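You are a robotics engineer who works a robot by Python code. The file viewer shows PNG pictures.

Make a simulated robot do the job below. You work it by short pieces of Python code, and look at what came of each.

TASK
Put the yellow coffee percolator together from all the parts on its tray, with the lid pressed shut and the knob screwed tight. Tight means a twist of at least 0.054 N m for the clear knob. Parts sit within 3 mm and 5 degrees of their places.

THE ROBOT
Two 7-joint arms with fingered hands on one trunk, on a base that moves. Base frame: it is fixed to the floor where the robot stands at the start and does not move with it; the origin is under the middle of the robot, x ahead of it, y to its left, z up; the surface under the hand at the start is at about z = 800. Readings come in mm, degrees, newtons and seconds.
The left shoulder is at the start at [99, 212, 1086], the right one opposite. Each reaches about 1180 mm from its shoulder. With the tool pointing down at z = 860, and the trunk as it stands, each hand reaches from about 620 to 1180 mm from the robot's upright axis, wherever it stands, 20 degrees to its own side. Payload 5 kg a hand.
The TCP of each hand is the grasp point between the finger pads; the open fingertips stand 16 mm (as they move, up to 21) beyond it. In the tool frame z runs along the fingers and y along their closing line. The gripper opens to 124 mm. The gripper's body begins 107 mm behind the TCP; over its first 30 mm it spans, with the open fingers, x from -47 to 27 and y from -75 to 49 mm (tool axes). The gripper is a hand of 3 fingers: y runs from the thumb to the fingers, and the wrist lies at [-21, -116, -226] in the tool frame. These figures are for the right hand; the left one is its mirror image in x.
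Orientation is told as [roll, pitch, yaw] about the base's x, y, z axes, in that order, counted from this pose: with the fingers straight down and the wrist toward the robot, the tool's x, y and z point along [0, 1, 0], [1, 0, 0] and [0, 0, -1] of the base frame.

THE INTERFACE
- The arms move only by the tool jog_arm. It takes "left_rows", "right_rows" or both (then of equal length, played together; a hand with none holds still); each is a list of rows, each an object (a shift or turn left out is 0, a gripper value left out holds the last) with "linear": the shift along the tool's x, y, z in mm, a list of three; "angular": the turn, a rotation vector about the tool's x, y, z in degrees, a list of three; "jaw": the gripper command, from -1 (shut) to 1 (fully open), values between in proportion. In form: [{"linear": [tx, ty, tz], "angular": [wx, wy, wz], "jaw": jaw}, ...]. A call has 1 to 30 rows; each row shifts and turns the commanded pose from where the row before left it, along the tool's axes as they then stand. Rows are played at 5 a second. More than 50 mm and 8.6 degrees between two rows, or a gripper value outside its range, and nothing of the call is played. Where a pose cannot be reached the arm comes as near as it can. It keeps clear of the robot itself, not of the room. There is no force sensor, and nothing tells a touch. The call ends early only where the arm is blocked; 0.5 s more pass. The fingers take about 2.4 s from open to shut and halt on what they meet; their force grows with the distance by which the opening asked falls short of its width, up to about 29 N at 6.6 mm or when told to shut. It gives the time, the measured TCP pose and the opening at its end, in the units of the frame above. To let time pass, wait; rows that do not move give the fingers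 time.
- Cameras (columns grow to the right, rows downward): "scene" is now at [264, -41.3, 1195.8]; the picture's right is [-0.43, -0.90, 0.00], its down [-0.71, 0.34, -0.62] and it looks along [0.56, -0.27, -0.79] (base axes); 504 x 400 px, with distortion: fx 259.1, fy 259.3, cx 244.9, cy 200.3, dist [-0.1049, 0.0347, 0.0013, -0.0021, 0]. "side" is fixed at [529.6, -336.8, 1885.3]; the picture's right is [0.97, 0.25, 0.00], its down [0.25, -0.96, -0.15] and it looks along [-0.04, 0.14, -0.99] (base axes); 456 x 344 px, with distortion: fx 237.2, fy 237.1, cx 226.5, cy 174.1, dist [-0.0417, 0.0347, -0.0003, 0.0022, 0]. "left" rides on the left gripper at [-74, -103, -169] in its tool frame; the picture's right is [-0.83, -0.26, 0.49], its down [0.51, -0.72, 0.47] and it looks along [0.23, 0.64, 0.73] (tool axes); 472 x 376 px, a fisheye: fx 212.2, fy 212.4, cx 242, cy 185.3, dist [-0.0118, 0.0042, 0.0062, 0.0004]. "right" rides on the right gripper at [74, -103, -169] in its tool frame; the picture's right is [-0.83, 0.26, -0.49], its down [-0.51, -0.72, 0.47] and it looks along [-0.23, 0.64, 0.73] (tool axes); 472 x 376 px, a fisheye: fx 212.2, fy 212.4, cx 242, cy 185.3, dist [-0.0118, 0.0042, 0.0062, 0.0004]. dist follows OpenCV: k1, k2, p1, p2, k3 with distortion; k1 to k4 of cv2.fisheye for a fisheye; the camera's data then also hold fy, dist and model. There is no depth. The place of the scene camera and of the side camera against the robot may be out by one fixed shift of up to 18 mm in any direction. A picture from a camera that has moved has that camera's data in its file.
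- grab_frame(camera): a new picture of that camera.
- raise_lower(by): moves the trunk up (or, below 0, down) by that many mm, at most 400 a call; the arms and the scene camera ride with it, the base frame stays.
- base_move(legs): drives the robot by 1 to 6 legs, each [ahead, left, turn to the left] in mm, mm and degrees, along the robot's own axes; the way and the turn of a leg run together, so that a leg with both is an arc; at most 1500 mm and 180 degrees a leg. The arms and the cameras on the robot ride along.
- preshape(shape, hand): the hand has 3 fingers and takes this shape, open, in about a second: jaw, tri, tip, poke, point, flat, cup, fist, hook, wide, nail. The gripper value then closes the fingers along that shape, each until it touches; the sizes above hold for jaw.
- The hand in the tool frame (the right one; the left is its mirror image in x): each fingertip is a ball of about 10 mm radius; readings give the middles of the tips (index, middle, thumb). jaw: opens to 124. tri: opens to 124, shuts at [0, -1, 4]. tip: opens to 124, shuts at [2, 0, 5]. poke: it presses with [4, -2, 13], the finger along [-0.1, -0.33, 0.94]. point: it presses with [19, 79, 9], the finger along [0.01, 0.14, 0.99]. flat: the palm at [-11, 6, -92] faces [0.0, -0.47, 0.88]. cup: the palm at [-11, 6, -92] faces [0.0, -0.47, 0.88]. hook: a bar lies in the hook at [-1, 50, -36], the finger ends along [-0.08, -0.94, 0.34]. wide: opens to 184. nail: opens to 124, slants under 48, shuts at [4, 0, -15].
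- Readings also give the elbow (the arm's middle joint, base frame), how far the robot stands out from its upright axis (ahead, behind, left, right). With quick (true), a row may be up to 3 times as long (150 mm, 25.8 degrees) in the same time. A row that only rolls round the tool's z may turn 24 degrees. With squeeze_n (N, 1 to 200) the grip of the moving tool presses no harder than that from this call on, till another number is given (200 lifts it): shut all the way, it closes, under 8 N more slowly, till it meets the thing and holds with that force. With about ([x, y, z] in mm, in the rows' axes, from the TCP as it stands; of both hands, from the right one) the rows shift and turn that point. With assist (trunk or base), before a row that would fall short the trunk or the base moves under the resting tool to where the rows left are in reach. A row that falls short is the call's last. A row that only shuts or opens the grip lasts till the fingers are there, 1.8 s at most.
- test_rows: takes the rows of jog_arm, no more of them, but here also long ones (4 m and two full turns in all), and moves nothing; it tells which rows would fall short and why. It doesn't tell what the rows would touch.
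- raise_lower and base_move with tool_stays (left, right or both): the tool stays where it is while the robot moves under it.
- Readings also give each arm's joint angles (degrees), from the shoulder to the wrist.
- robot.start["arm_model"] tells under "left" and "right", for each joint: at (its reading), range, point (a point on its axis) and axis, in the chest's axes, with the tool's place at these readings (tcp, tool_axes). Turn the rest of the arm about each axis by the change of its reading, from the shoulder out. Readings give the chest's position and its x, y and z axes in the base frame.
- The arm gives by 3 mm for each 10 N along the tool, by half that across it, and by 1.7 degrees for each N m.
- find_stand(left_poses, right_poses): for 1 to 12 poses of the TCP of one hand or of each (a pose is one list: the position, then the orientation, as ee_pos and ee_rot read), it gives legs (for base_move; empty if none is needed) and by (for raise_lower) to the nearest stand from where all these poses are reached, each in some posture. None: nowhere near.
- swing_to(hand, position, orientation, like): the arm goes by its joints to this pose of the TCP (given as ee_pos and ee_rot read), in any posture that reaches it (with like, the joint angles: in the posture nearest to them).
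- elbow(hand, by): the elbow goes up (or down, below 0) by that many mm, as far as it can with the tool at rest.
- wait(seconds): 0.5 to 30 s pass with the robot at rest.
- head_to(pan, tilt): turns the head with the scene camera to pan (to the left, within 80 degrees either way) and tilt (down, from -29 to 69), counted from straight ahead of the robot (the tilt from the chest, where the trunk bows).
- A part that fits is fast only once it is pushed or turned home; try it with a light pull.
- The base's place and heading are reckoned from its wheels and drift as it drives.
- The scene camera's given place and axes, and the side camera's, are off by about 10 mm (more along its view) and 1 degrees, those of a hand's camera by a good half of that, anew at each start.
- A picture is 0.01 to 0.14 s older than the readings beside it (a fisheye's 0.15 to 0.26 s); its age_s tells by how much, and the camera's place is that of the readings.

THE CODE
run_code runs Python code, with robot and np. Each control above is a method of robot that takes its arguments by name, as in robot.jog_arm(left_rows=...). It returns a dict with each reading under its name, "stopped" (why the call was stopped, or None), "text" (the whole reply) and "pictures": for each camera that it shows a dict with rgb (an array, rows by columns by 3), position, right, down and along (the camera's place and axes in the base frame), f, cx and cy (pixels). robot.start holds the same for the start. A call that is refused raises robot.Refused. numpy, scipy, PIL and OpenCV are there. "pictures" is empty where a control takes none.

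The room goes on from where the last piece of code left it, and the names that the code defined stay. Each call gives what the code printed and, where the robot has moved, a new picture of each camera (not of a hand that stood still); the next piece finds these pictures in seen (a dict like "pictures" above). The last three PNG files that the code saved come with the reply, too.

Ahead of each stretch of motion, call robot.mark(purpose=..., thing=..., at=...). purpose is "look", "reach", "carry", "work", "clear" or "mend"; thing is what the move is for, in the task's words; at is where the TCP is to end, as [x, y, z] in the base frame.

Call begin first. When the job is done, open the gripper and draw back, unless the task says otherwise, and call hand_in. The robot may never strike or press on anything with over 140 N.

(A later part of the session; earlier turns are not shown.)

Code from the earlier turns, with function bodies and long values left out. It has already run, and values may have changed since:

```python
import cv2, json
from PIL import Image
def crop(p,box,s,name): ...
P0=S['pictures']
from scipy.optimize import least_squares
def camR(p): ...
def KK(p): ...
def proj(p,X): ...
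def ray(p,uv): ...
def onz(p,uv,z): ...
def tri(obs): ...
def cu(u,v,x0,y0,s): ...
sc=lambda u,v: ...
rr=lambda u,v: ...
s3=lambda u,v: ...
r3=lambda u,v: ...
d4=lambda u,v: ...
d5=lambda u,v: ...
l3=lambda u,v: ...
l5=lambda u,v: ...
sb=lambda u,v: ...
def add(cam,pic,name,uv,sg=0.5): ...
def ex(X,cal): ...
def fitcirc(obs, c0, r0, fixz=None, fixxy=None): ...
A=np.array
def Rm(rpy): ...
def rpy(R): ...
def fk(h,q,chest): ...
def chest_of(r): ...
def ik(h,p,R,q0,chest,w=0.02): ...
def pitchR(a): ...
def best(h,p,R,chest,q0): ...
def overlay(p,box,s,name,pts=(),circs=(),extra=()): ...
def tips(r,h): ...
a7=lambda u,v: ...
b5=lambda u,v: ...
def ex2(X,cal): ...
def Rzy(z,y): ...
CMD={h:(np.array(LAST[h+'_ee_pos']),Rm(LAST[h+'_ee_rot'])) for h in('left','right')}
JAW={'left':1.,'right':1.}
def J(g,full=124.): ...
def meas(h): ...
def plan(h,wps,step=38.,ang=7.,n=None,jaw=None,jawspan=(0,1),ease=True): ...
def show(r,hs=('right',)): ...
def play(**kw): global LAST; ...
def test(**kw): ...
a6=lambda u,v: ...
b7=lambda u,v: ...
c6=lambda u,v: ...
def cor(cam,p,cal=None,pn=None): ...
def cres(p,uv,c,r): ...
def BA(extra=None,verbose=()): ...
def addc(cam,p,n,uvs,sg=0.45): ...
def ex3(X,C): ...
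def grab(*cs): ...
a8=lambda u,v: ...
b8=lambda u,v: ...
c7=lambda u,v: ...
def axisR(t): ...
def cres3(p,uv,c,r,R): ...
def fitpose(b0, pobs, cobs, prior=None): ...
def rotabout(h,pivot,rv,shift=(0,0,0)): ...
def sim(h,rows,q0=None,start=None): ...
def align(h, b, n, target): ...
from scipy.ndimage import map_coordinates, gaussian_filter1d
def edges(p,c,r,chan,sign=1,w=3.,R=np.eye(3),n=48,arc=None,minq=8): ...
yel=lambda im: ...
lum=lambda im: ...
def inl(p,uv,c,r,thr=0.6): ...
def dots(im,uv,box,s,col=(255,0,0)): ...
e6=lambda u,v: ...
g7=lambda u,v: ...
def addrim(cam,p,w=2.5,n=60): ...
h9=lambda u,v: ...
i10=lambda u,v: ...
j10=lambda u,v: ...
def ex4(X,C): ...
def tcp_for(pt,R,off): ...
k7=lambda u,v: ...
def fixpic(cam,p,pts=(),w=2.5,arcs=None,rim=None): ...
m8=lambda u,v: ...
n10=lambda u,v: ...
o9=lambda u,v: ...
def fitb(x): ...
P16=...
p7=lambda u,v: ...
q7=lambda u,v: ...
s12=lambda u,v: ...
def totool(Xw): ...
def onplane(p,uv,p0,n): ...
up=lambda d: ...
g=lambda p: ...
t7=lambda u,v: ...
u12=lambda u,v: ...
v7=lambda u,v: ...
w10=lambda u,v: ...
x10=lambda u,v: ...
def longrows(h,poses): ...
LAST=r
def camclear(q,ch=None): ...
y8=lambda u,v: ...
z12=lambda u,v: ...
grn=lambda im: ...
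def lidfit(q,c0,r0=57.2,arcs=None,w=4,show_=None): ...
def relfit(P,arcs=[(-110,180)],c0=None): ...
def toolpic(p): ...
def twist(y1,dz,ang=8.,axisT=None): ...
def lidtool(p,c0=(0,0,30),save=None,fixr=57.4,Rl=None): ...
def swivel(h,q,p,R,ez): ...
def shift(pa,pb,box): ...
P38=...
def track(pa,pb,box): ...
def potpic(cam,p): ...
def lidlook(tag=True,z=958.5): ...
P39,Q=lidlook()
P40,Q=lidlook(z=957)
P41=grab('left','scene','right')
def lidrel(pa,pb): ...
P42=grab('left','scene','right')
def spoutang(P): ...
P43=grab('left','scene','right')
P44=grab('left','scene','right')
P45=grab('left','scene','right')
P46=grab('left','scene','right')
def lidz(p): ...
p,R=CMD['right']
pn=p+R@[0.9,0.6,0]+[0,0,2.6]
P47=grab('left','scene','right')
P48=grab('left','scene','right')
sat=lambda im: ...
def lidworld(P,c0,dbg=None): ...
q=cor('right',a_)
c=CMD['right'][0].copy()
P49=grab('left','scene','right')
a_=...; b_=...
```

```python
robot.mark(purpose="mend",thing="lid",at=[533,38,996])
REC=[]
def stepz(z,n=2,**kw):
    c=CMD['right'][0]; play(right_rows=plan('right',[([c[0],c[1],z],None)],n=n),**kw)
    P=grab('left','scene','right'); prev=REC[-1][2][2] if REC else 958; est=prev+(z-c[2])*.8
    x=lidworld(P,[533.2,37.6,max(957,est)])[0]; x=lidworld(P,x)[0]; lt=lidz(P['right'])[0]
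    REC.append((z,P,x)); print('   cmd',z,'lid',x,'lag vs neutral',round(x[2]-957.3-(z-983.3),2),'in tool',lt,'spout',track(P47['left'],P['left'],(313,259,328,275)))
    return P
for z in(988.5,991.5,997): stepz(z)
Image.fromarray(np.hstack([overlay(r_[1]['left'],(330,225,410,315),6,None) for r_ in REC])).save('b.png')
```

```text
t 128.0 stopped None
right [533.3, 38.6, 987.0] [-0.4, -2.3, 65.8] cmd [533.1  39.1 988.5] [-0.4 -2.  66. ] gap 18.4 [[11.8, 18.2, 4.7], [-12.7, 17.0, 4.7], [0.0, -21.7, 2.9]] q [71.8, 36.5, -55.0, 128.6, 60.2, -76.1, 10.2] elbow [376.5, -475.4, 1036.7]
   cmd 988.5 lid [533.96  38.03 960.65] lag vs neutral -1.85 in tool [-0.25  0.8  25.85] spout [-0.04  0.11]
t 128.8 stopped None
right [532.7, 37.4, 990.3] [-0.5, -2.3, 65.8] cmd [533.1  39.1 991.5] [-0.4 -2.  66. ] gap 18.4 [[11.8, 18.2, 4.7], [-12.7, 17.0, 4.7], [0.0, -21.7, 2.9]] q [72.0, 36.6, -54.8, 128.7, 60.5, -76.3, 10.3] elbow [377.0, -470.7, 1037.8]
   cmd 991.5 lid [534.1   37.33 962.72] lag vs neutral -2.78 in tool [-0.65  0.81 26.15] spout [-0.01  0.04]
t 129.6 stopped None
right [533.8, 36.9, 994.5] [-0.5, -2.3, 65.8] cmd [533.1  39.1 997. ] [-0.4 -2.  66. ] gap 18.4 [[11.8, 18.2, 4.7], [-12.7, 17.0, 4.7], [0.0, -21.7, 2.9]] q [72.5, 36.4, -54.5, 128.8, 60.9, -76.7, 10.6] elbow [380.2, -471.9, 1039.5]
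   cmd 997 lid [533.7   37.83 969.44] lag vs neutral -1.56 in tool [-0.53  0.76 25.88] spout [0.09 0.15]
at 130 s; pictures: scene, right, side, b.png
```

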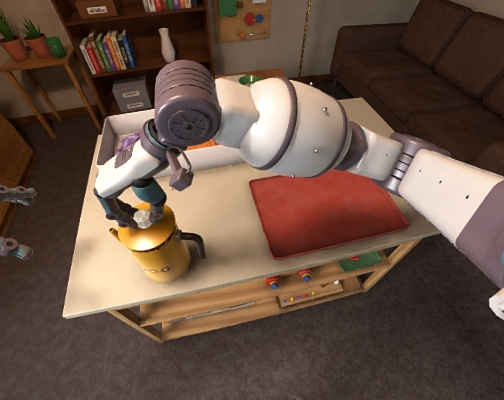

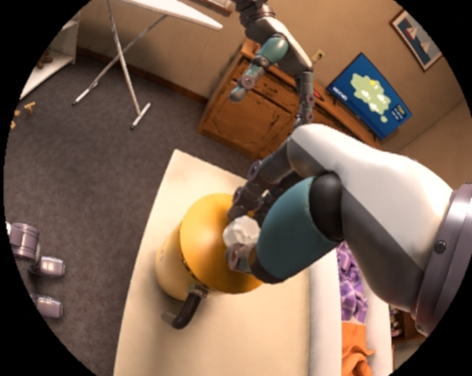

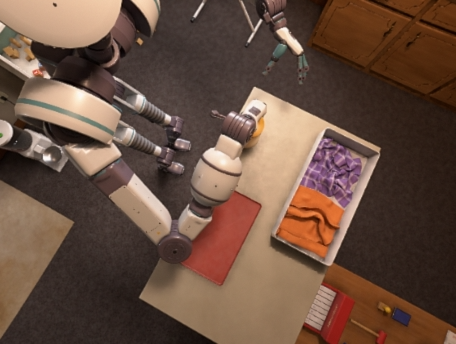

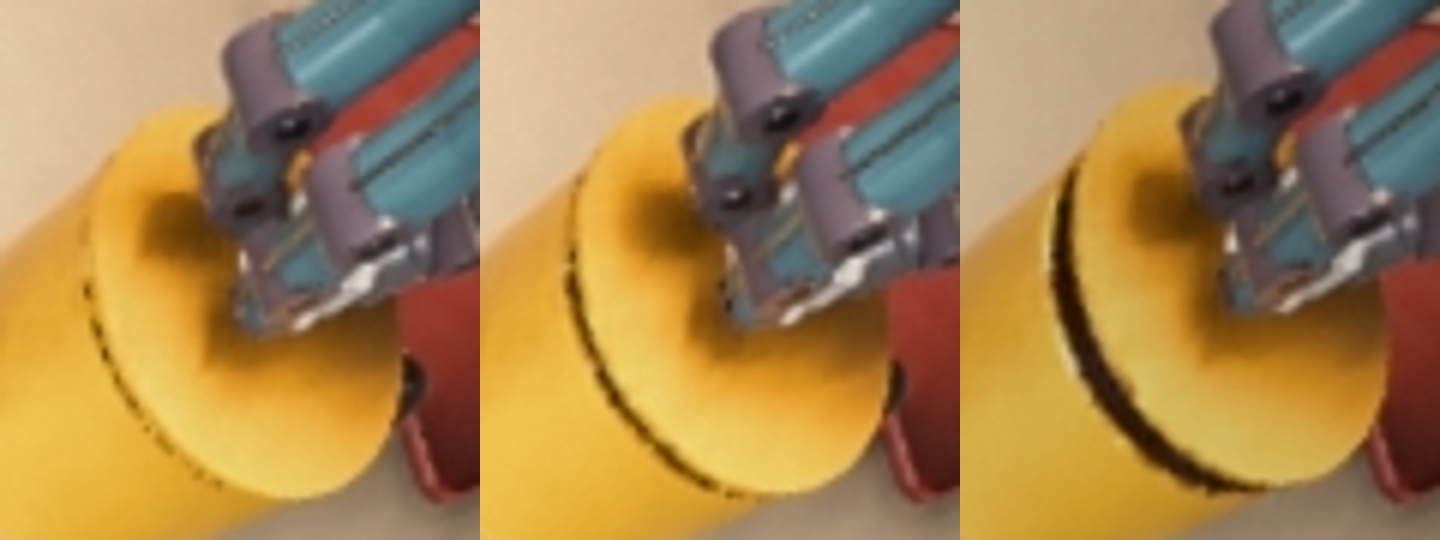

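```python
def track2(pa,pb,box,d0=(0.1,0.1)):
    g=lambda p:cv2.GaussianBlur(p['rgb'].astype(np.float32).mean(axis=2),(0,0),.8).astype(float)
    a,b=g(pa),g(pb); x0,y0,x1,y1=box; yy,xx=np.mgrid[y0:y1,x0:x1]
    from scipy.ndimage import spline_filter
    bs=spline_filter(b)
    s=least_squares(lambda x:(map_coordinates(bs,[yy+x[1],xx+x[0]],order=3,prefilter=False)*x[2]+x[3]-a[y0:y1,x0:x1]).ravel(),[*d0,1,0],loss='soft_l1',f_scale=5,x_scale=[1,1,.1,10]); return s.x[:2]
seq=[(986.5,P48),(983.5,P49)]+[(r_[0],r_[1]) for r_ in REC]
for z,P in seq:
    dz=z-983.3-1.5
    k=track2(P47['left'],P['left'],(405,190,450,240),(0.6*dz,-.45*dz)); t_=track2(P47['left'],P['left'],(385,296,415,313))
    w=track2(P47['scene'],P['scene'],(168,108,212,145),(0,-.55*dz)); t2=track2(P47['scene'],P['scene'],(55,295,85,325))
    h=track2(P47['right'],P['right'],(160,140,195,170),(-.13*dz,.28*dz))
    print(round(z-983.3,1),'left knuckle',k,t_,'| wrist',w,t2,'| corner',h)
overlay(cor('left',REC[2][1]['left']),(330,235,400,320),13,'a.png',circs=[([533.4,37.8,954.1],51),([533.4,37.8,954.1],55.5)])
overlay(cor('scene',P0['scene']),(55,140,165,220),11,'b.png')
overlay(cor('right',P16['right']),(200,5,285,70),13,'c.png')
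```

```text
3.2 left knuckle [ 1.18 -1.03] [0.05 0.14] | wrist [ 0.   -1.64] [-0.02  0.01] | corner [-0.29  0.49]
0.2 left knuckle [ 0.58 -0.63] [0.05 0.07] | wrist [-0.1  -0.75] [-0.   -0.06] | corner [-0.22  0.36]
5.2 left knuckle [ 2.4  -2.28] [0.11 0.21] | wrist [-0.82 -4.03] [-0.05  0.01] | corner [-0.5   1.13]
8.2 left knuckle [ 4.19 -4.3 ] [0.14 0.27] | wrist [-0.55 -6.36] [-0.05  0.02] | corner [-0.98  2.05]
13.7 left knuckle [ 8.28 -8.17] [0.28 0.47] | wrist [ -2.13 -10.78] [-0.07  0.03] | corner [-1.81  3.69]
at 130 s; pictures: a.png, b.png, c.png
```

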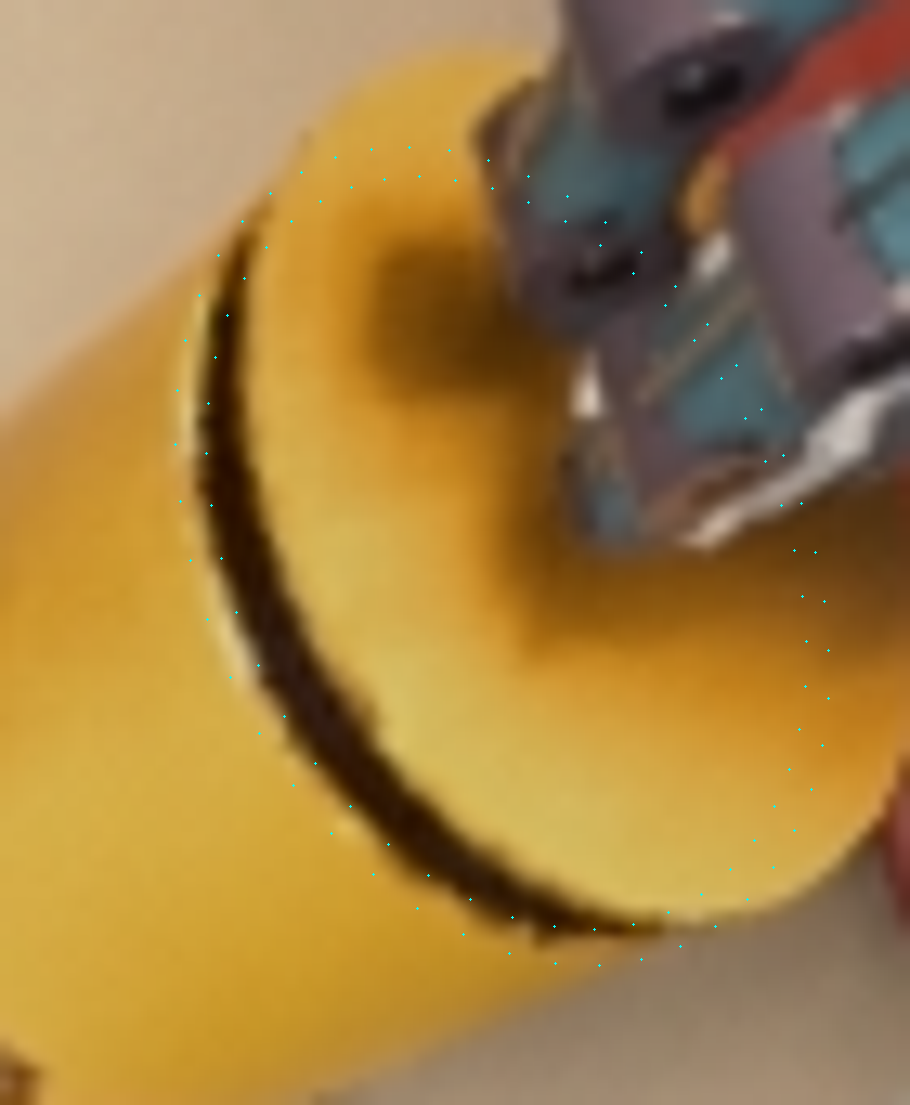

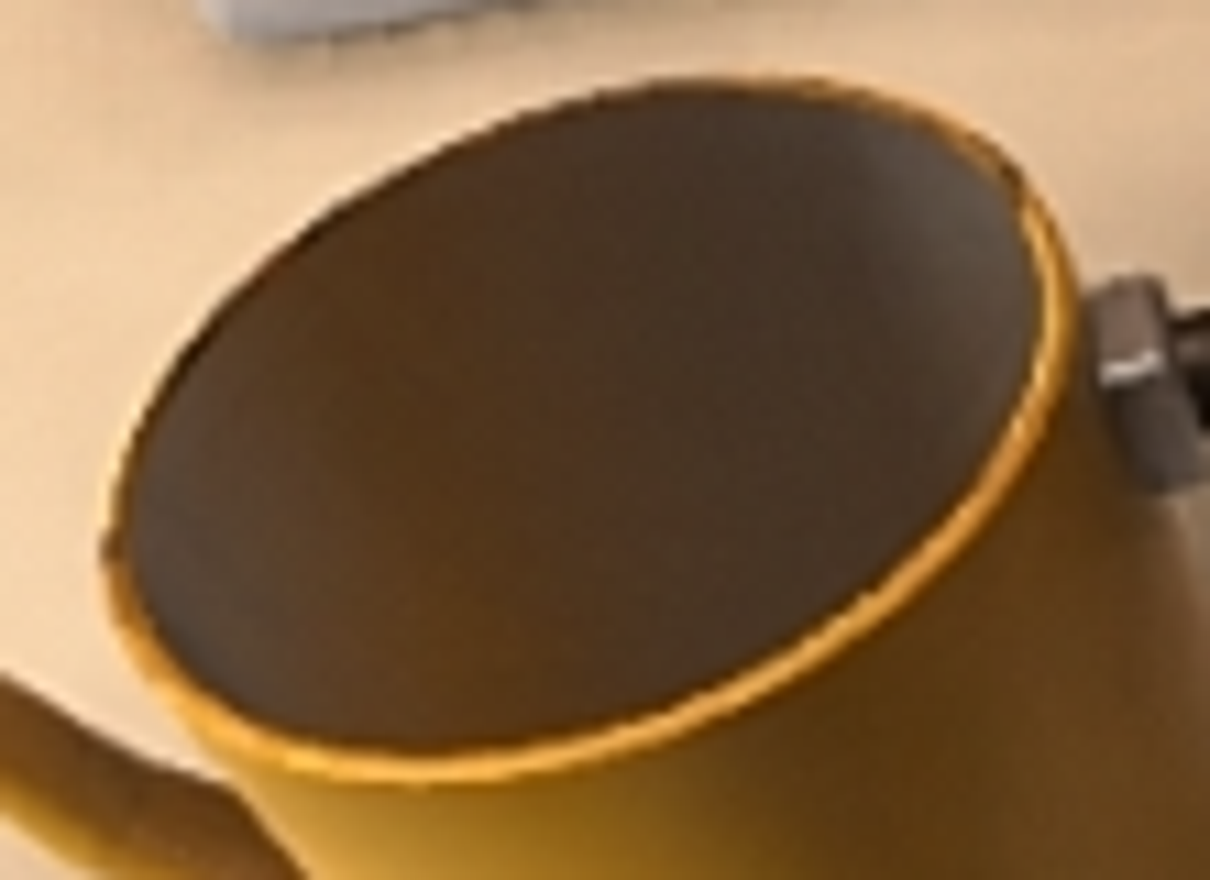

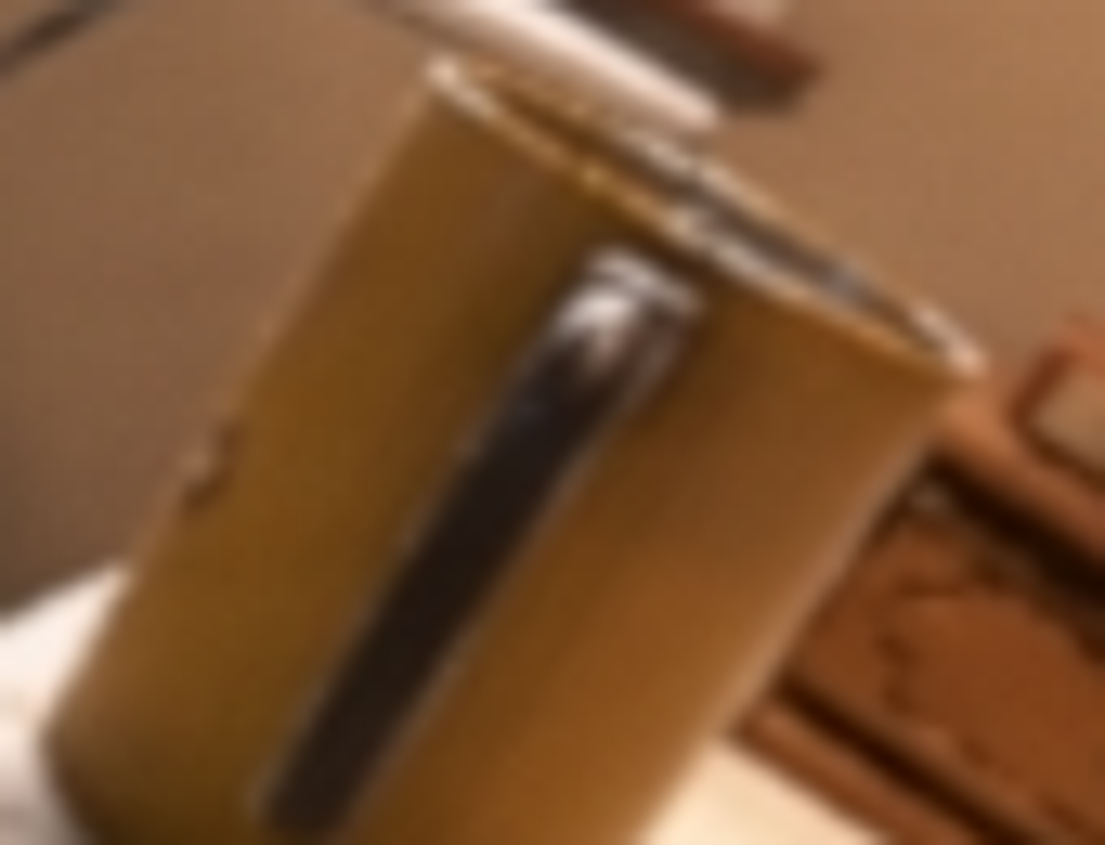

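```python
def travel(z,P,dz=None):
    dz=z-983.3 if dz is None else dz
    k=track2(P47['left'],P['left'],(405,190,450,240),(0.6*dz,-.6*dz))-track2(P47['left'],P['left'],(385,296,415,313))
    w=track2(P47['scene'],P['scene'],(168,108,212,145),(-.15*dz,-.8*dz)); h=track2(P47['right'],P['right'],(160,140,195,170),(-.13*dz,.28*dz))
    est=A([(k[0]-k[1])/(8.0+8.64)*13.2,-w[1]/10.78*13.2,h[1]/3.69*13.2]); print('   asked',round(z-983.3,1),'travel',est,'lag',(est.mean()-(z-983.3)).round(2))
for z,P in seq: travel(z,P)
robot.mark(purpose="mend",thing="lid",at=[533,38,979])
for z in(994,990,986.5,983.5): travel(z,stepz(z))
```

```text
asked 3.2 travel [1.83 2.01 1.74] lag -1.34
   asked 0.2 travel [0.97 0.92 1.3 ] lag 0.87
   asked 5.2 travel [3.79 4.94 4.06] lag -0.94
   asked 8.2 travel [6.84 7.79 7.34] lag -0.88
   asked 13.7 travel [13.2 13.2 13.2] lag -0.5
t 130.5 stopped None
right [534.4, 36.5, 992.7] [-0.4, -2.3, 65.8] cmd [533.1  39.1 994. ] [-0.4 -2.  66. ] gap 18.4 [[11.8, 18.2, 4.7], [-12.7, 17.0, 4.7], [0.0, -21.7, 2.9]] q [72.2, 36.5, -54.6, 128.7, 60.8, -76.5, 10.4] elbow [375.6, -472.6, 1040.6]
   cmd 994 lid [533.58  37.62 966.72] lag vs neutral -1.28 in tool [-0.5   0.76 25.99] spout [0.03 0.09]
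   asked 10.7 travel [10.51 10.61  9.62] lag -0.45
t 131.4 stopped None
right [534.5, 38.7, 988.1] [-0.4, -2.3, 65.8] cmd [533.1  39.1 990. ] [-0.4 -2.  66. ] gap 18.4 [[11.8, 18.2, 4.7], [-12.7, 17.0, 4.7], [0.0, -21.7, 2.9]] q [71.9, 36.4, -54.9, 128.5, 60.3, -76.2, 10.2] elbow [377.9, -470.7, 1035.8]
   cmd 990 lid [534.12  37.78 961.85] lag vs neutral -2.15 in tool [-0.51  0.78 25.9 ] spout [-0.01 -0.01]
   asked 6.7 travel [6.   5.96 6.16] lag -0.66
t 132.2 stopped None
right [533.3, 38.8, 986.5] [-0.5, -2.3, 65.8] cmd [533.1  39.1 986.5] [-0.4 -2.  66. ] gap 18.4 [[12.8, 17.4, 4.6], [-12.7, 17.0, 4.7], [0.0, -21.7, 2.9]] q [71.7, 36.5, -55.0, 128.5, 60.1, -76.0, 10.1] elbow [375.9, -471.8, 1035.0]
   cmd 986.5 lid [534.38  37.91 960.97] lag vs neutral 0.47 in tool [-0.94  0.89 26.28] spout [0.08 0.03]
   asked 3.2 travel [4.3  3.95 4.66] lag 1.1
t 132.9 stopped None
right [532.5, 38.5, 984.4] [-0.6, -2.1, 65.8] cmd [533.1  39.1 983.5] [-0.4 -2.  66. ] gap 18.5 [[12.8, 17.4, 4.6], [-13.4, 17.3, 3.9], [0.0, -21.7, 2.9]] q [71.7, 36.4, -55.2, 128.5, 59.9, -76.2, 10.2] elbow [375.9, -471.8, 1035.0]
   cmd 983.5 lid [535.    38.77 961.18] lag vs neutral 3.68 in tool [-1.24  0.83 25.58] spout [-0.22 -0.22]
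   asked 0.2 travel [3.41 2.33 4.63] lag 3.25
at 133 s; pictures: scene, right, side
```

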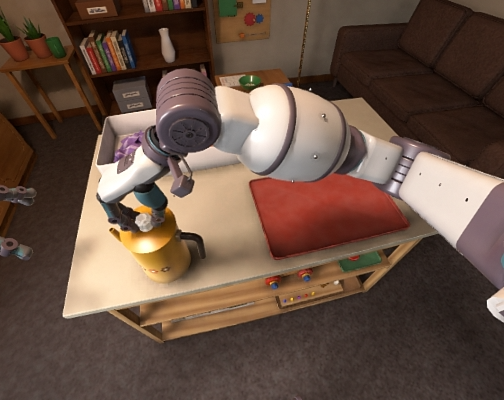

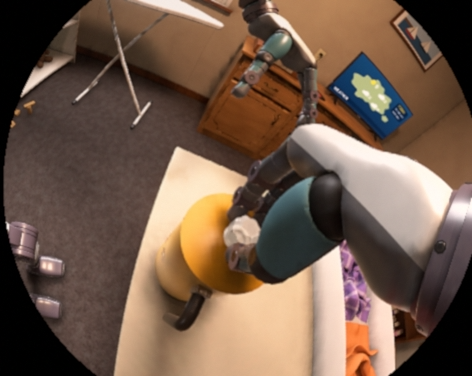

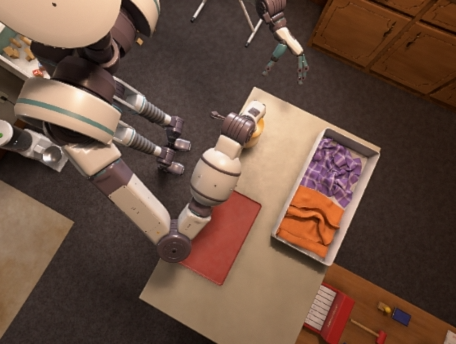

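```python
robot.mark(purpose="work",thing="lid",at=[533,38,981])
c=CMD['right'][0].copy()
rows=[dict(w,jaw=-1) for w in [{}]+plan('right',[([c[0],c[1],969.5],None)],n=6)+[{},{}]]
play(right_rows=rows,squeeze_n=29)
P50=grab('left','scene','right'); print(lidworld(P50,[533.5,37.8,957.3]),lidz(P50['right'])); travel(969.5,P50,0); spoutang(P50)
P51=stepz(982,n=4,squeeze_n=14); travel(982,P51,0); spoutang(P51)
Image.fromarray(np.hstack([overlay(p['left'],(305,230,405,320),5,None) for p in (P47,P50,P51)])).save('b.png')
```

```text
t 134.7 stopped None
right [531.6, 37.9, 980.2] [-0.5, -2.2, 65.9] cmd [533.1  39.1 969.5] [-0.4 -2.  66. ] gap 16.6 [[12.8, 17.4, 4.6], [-13.5, 15.3, 4.7], [-0.5, -20.5, 2.2]] q [71.2, 36.5, -55.3, 128.3, 59.5, -75.7, 9.8] elbow [373.6, -474.0, 1036.5]
(array([533.26,  37.65, 957.6 ]), 81, np.float64(0.38)) (array([-0.76,  1.58, 23.93]), 34, np.float64(0.46))
   asked -13.8 travel [-1.73 -1.69 -3.29] lag 11.56
spout [578.44 113.74 941.27] azimuth 59.3
t 136.0 stopped None
right [533.7, 37.9, 980.6] [-0.4, -1.9, 65.9] cmd [533.1  39.1 982. ] [-0.4 -2.  66. ] gap 16.5 [[12.8, 17.4, 4.6], [-12.7, 16.8, 5.2], [-1.3, -21.9, 3.0]] q [71.5, 36.4, -55.2, 128.3, 59.8, -76.2, 10.0] elbow [372.9, -469.0, 1035.6]
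   cmd 982 lid [532.43  37.08 971.75] lag vs neutral 15.75 in tool [-0.35  1.21 24.85] spout [-0.23  0.02]
   asked -1.3 travel [-1.1  0.4 -3.3] lag -0.03
spout [577.41 114.34 940.42] azimuth 60.1
at 136 s; pictures: scene, right, side, b.png
```

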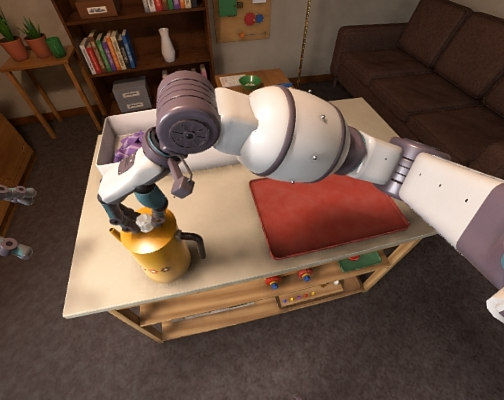

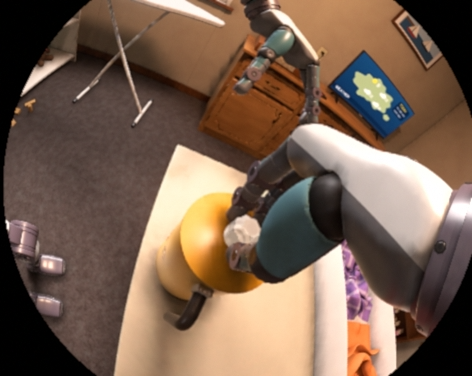

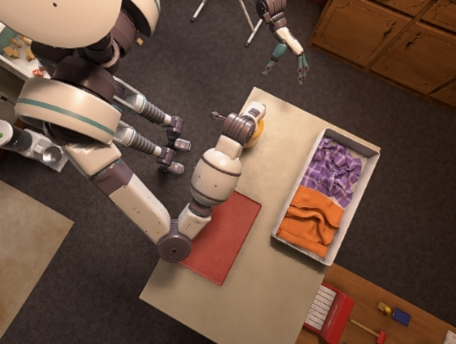

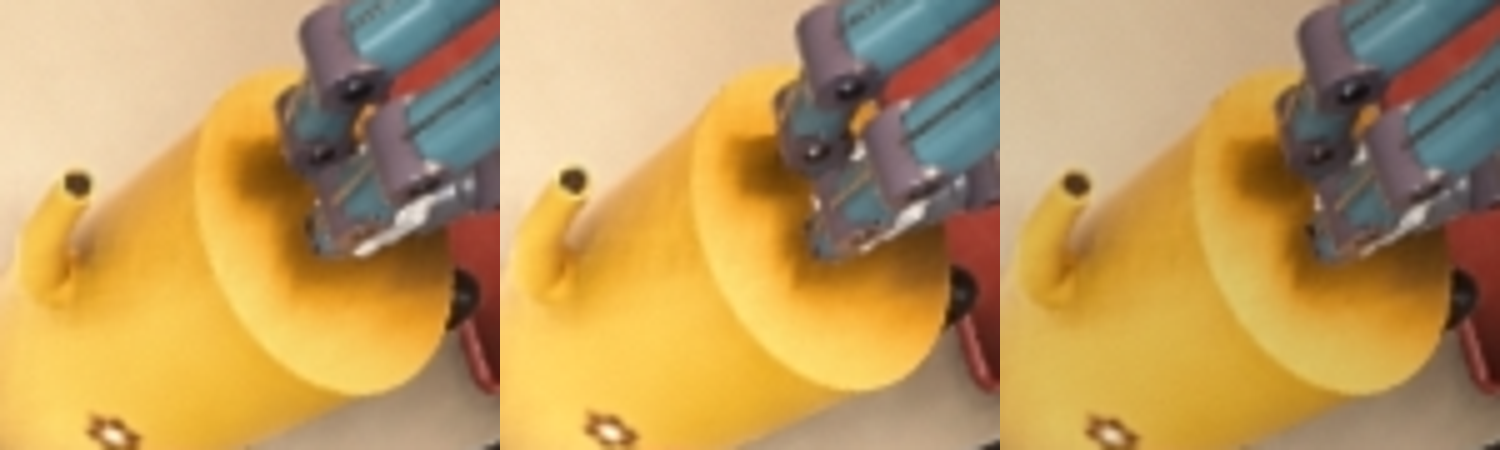

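```python
print(lidworld(P51,[533.3,37.7,957.3]))
c=CMD['right'][0].copy()
play(right_rows=plan('right',[([c[0],c[1],983.5],None)],n=2)+[{}])
P52=grab('left','scene','right')
print(lidworld(P52,[533.3,37.7,957.3]),lidz(P52['right'])); spoutang(P52)
a_,b_=P51,P52
k=track2(a_['left'],b_['left'],(405,190,450,240))-track2(a_['left'],b_['left'],(385,296,415,313)); f_=track2(a_['left'],b_['left'],(362,245,392,278))-track2(a_['left'],b_['left'],(313,259,328,275))
w=track2(a_['scene'],b_['scene'],(168,108,212,145)); h=track2(a_['right'],b_['right'],(160,140,195,170)); kn=track2(a_['scene'],b_['scene'],(135,211,156,233))-track2(a_['scene'],b_['scene'],(140,263,172,277))
print('hand rise mm',A([(k[0]-k[1])/16.64*13.2,-w[1]/10.78*13.2,h[1]/3.69*13.2]),'fingers vs spout px',f_,'knob vs flowers px',kn)
Image.fromarray(np.hstack([overlay(p['left'],(330,235,400,315),7,None) for p in (P47,P51,P52)])).save('b.png')
```

```text
(array([533.65,  37.61, 956.53]), 74, np.float64(0.24))
t 136.7 stopped None
right [533.7, 37.9, 980.6] [-0.4, -1.9, 65.9] cmd [533.1  39.1 983.5] [-0.4 -2.  66. ] gap 17.2 [[12.8, 17.4, 4.6], [-12.7, 16.8, 5.2], [-1.3, -21.9, 3.0]] q [71.4, 36.4, -55.2, 128.4, 59.8, -76.2, 10.0] elbow [377.2, -470.9, 1030.0]
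(array([533.11,  37.55, 957.09]), 77, np.float64(0.25)) (array([-0.49,  1.37, 24.79]), 35, np.float64(0.4))
spout [577.52 114.44 940.27] azimuth 60.1
hand rise mm [ 0.32 -0.08 -0.63] fingers vs spout px [0.08 0.11] knob vs flowers px [-0.    0.01]
at 137 s; pictures: scene, side, b.png
```

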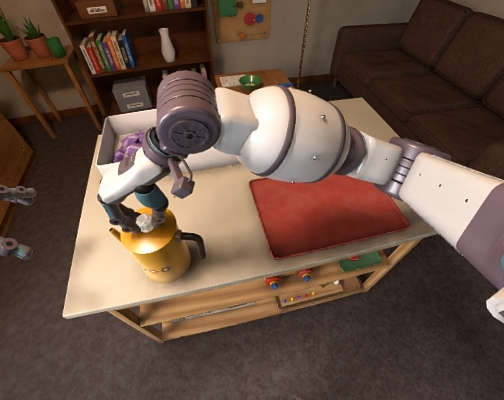

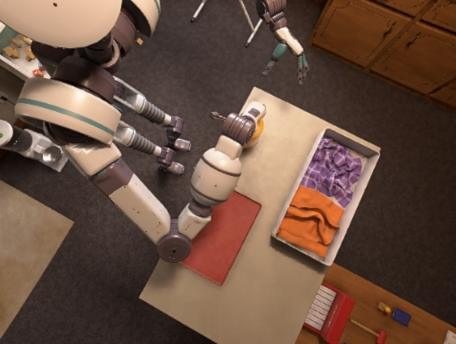

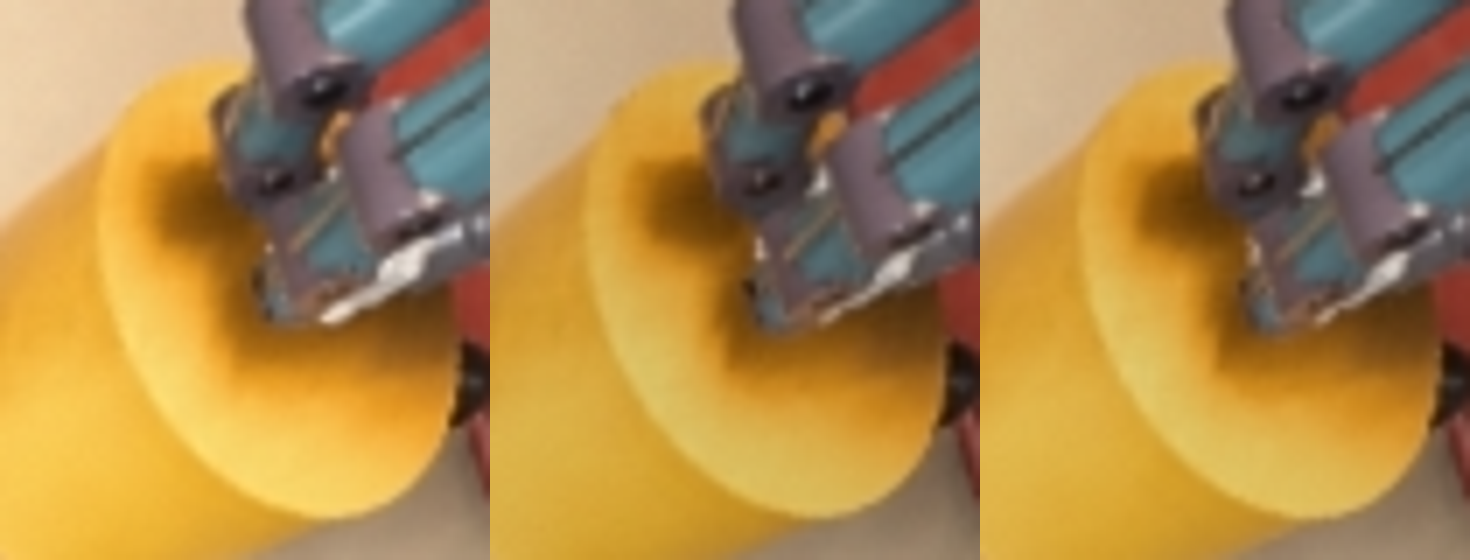

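```python
print(CMD['right'][0], JAW)
print(LAST['text'][:1500] if isinstance(LAST, dict) and 'text' in LAST else LAST)
P=grab('left','scene','right')
print(lidworld(P,[533.3,37.7,957.3]))
print(spoutang(P))
```

```text
[533.13  39.06 983.5 ] {'left': 1.0, 'right': -1}
t: 136.7
left_ee_pos: [614.5, 244.3, 1013.6]
left_ee_rot: [-45.0, -0.1, 0.1]
left_finger_gap: 123.8
left_shape: jaw
left_fingertips: [[-9.2, 70.8, 4.5], [16.3, 71.7, 4.5], [-0.3, -71.6, 2.0]]
left_joint angles: [43.4, 76.6, -30.6, 123.4, 79.8, -33.6, 52.1]
left_elbow: [133.6, 673.7, 1174.4]
right_ee_pos: [533.7, 37.9, 980.6]
right_ee_rot: [-0.4, -1.9, 65.9]
right_finger_gap: 17.2
right_shape: tri
right_fingertips: [[12.8, 17.4, 4.6], [-12.7, 16.8, 5.2], [-1.3, -21.9, 3.0]]
right_joint angles: [71.4, 36.4, -55.2, 128.4, 59.8, -76.2, 10.0]
right_elbow: [377.2, -470.9, 1030.0]
right joints allow a turn about the tool's z of: [70.0, -200.0]
trunk travel left (down, up): [-475.0, 88.0]
robot x, y, heading: [4.3, 0.0, 0.3]
stands out: [709.0, 260.0, 763.0, 563.0]
chest position: [41.4, -0.5, 1292.1]
chest axes: [[0.921, 0.0, -0.3896], [0.0, 1.0, -0.0001], [0.3896, 0.0001, 0.921]]
head pan, tilt: [-25.7, 52.0]
(array([533.11,  37.54, 957.11]), 75, np.float64(0.25))
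spout [577.52 114.44 940.27] azimuth 60.1
[577.52 114.44 940.27]
at 137 s; pictures: none, as the robot has not moved
```

```python
R_=CMD['right'][1]
robot.mark(purpose="clear",thing="clear knob on the percolator lid",at=[520,-130,1080])
rows=[dict(up(-2.0)),dict(up(0),jaw=J(21)),dict(up(0.5),jaw=J(27)),dict(up(1),jaw=J(37)),dict(up(1.5),jaw=J(48)),dict(up(3),jaw=J(57)),
      dict(up(10),jaw=J(64)),dict(up(18),jaw=J(72)),dict(up(22),jaw=J(80))]
# continue in one flowing path from where these rows end
p,R=CMD['right']; p_end=p+np.array([0,0,-2+0+.5+1+1.5+3+10+18+22])
save=CMD['right']; sj=JAW['right']
CMD['right']=(p_end,R); JAW['right']=J(80)
rows2=plan('right',[([531,10,1068],None),([520,-130,1080],[0,-2,68])],step=32,jaw=1.0,jawspan=(0,0.8))
CMD['right']=save; JAW['right']=sj
allrows=rows+rows2
print(len(allrows))
t=robot.test_rows(right_rows=allrows); print(t['text'][:600])
```

```text
17
every row is in reach
right fingertips at the last pose, as now bent (base frame): [[514.0, -111.0, 1074.0], [538.0, -120.0, 1074.0], [512.0, -152.0, 1075.0]]
at 137 s; pictures: scene, side
```

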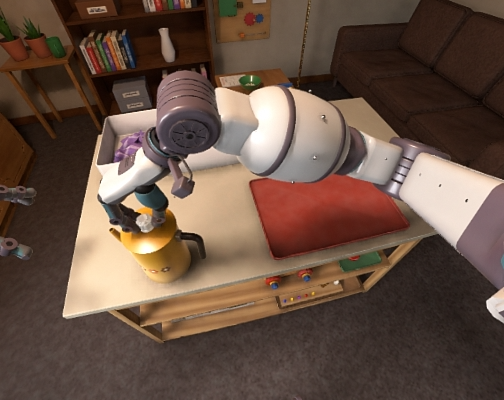

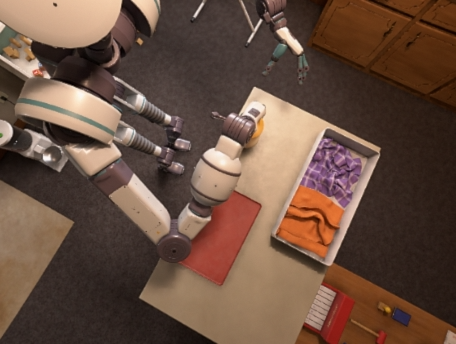

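```python
r=play(right_rows=allrows)
P=grab('left','scene','right','side')
print(lidworld(P,[533.3,37.7,957.3]))
print(spoutang(P))
from PIL import Image
def crop(pic,box,s,name):
    im=Image.fromarray(pic['rgb']).crop(box); im=im.resize((im.width*s,im.height*s),Image.LANCZOS); im.save(name)
crop(P['scene'],(90,170,230,300),6,'f_scene.png')
```

```text
t 141.6 stopped None
right [519.7, -132.4, 1077.9] [-0.3, -2.2, 68.1] cmd [ 520. -130. 1080.] [ 0. -2. 68.] gap 112.7 [[11.5, 66.7, 5.3], [-12.5, 65.7, 4.8], [-0.2, -68.7, 3.3]] q [71.0, 57.4, -38.5, 132.9, 85.6, -75.3, -3.7] elbow [284.2, -604.6, 1118.2]
(array([533.63,  37.92, 956.23]), 84, np.float64(0.19))
spout [578.56 114.53 939.4 ] azimuth 59.5
[578.56 114.53 939.4 ]
at 142 s; pictures: scene, right, side, f_scene.png
```

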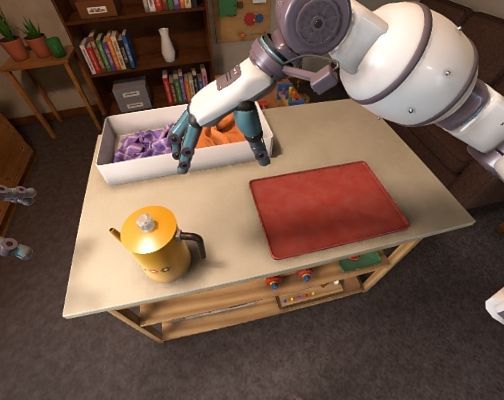

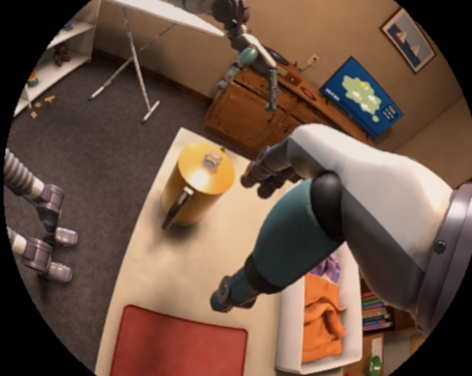

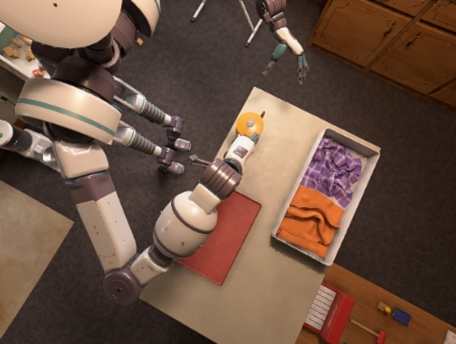

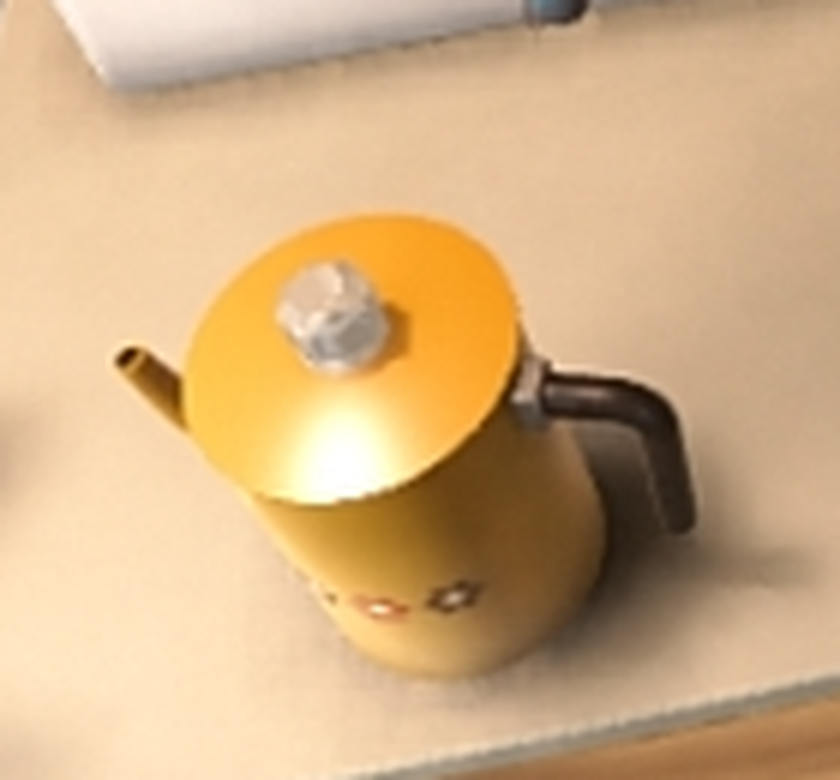

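```python
P=grab('left','right')
im=P['left']['rgb'].astype(int)
m=(im[...,0]>150)&(im[...,2]<70)&(im[...,1]>100)
ys,xs=np.nonzero(m); cx,cy=int(np.median(xs)),int(np.median(ys)); print(cx,cy)
crop(P['left'],(max(cx-70,0),max(cy-70,0),cx+70,cy+70),6,'f_left.png')
crop(P['right'],(150,125,250,240),7,'f_right.png')
```

```text
337 280
at 142 s; pictures: f_left.png, f_right.png
```

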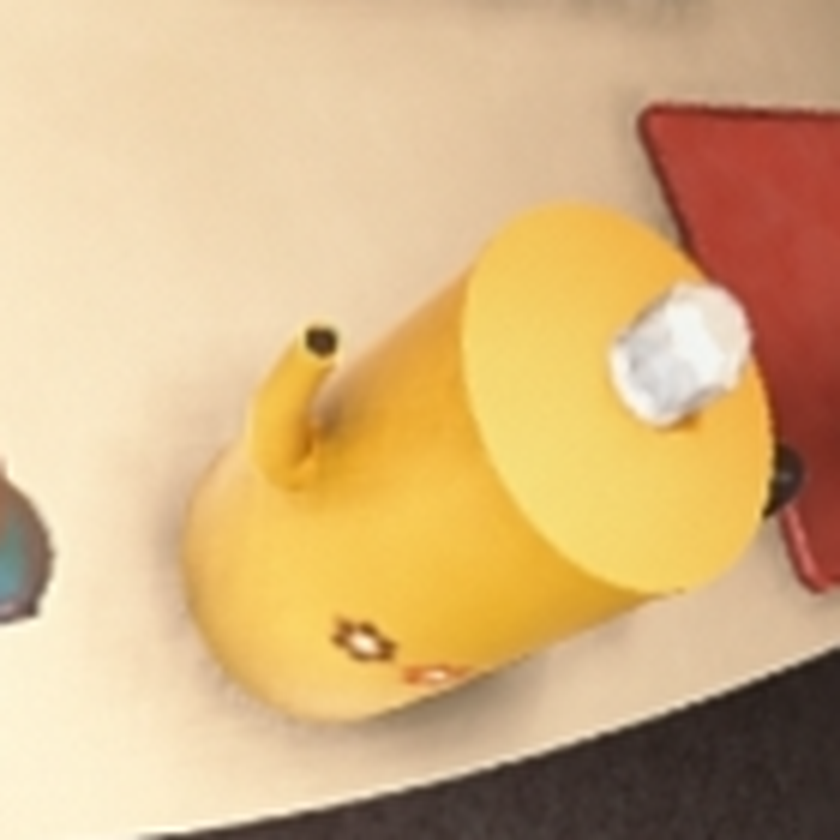

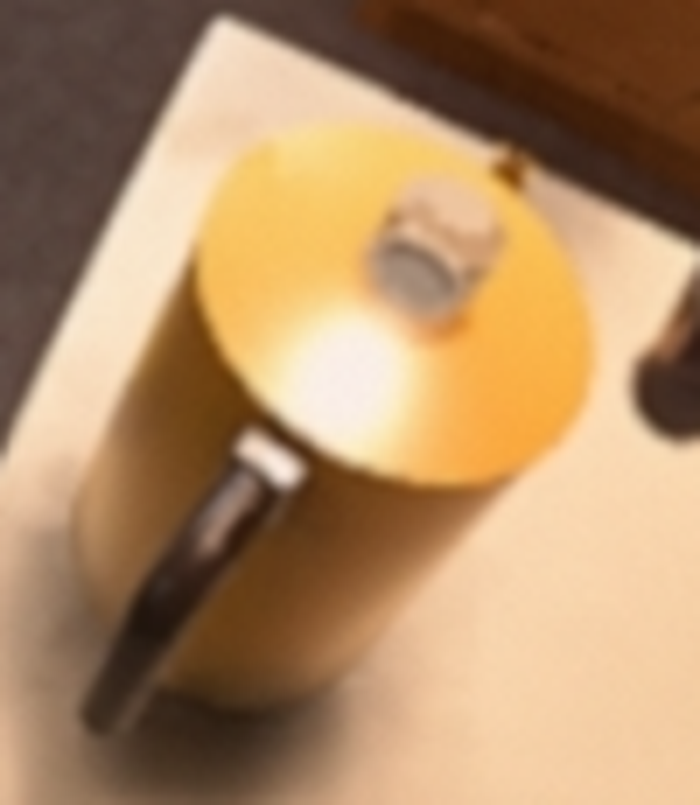

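Request:
hand_in()

```text
Handed in.
```

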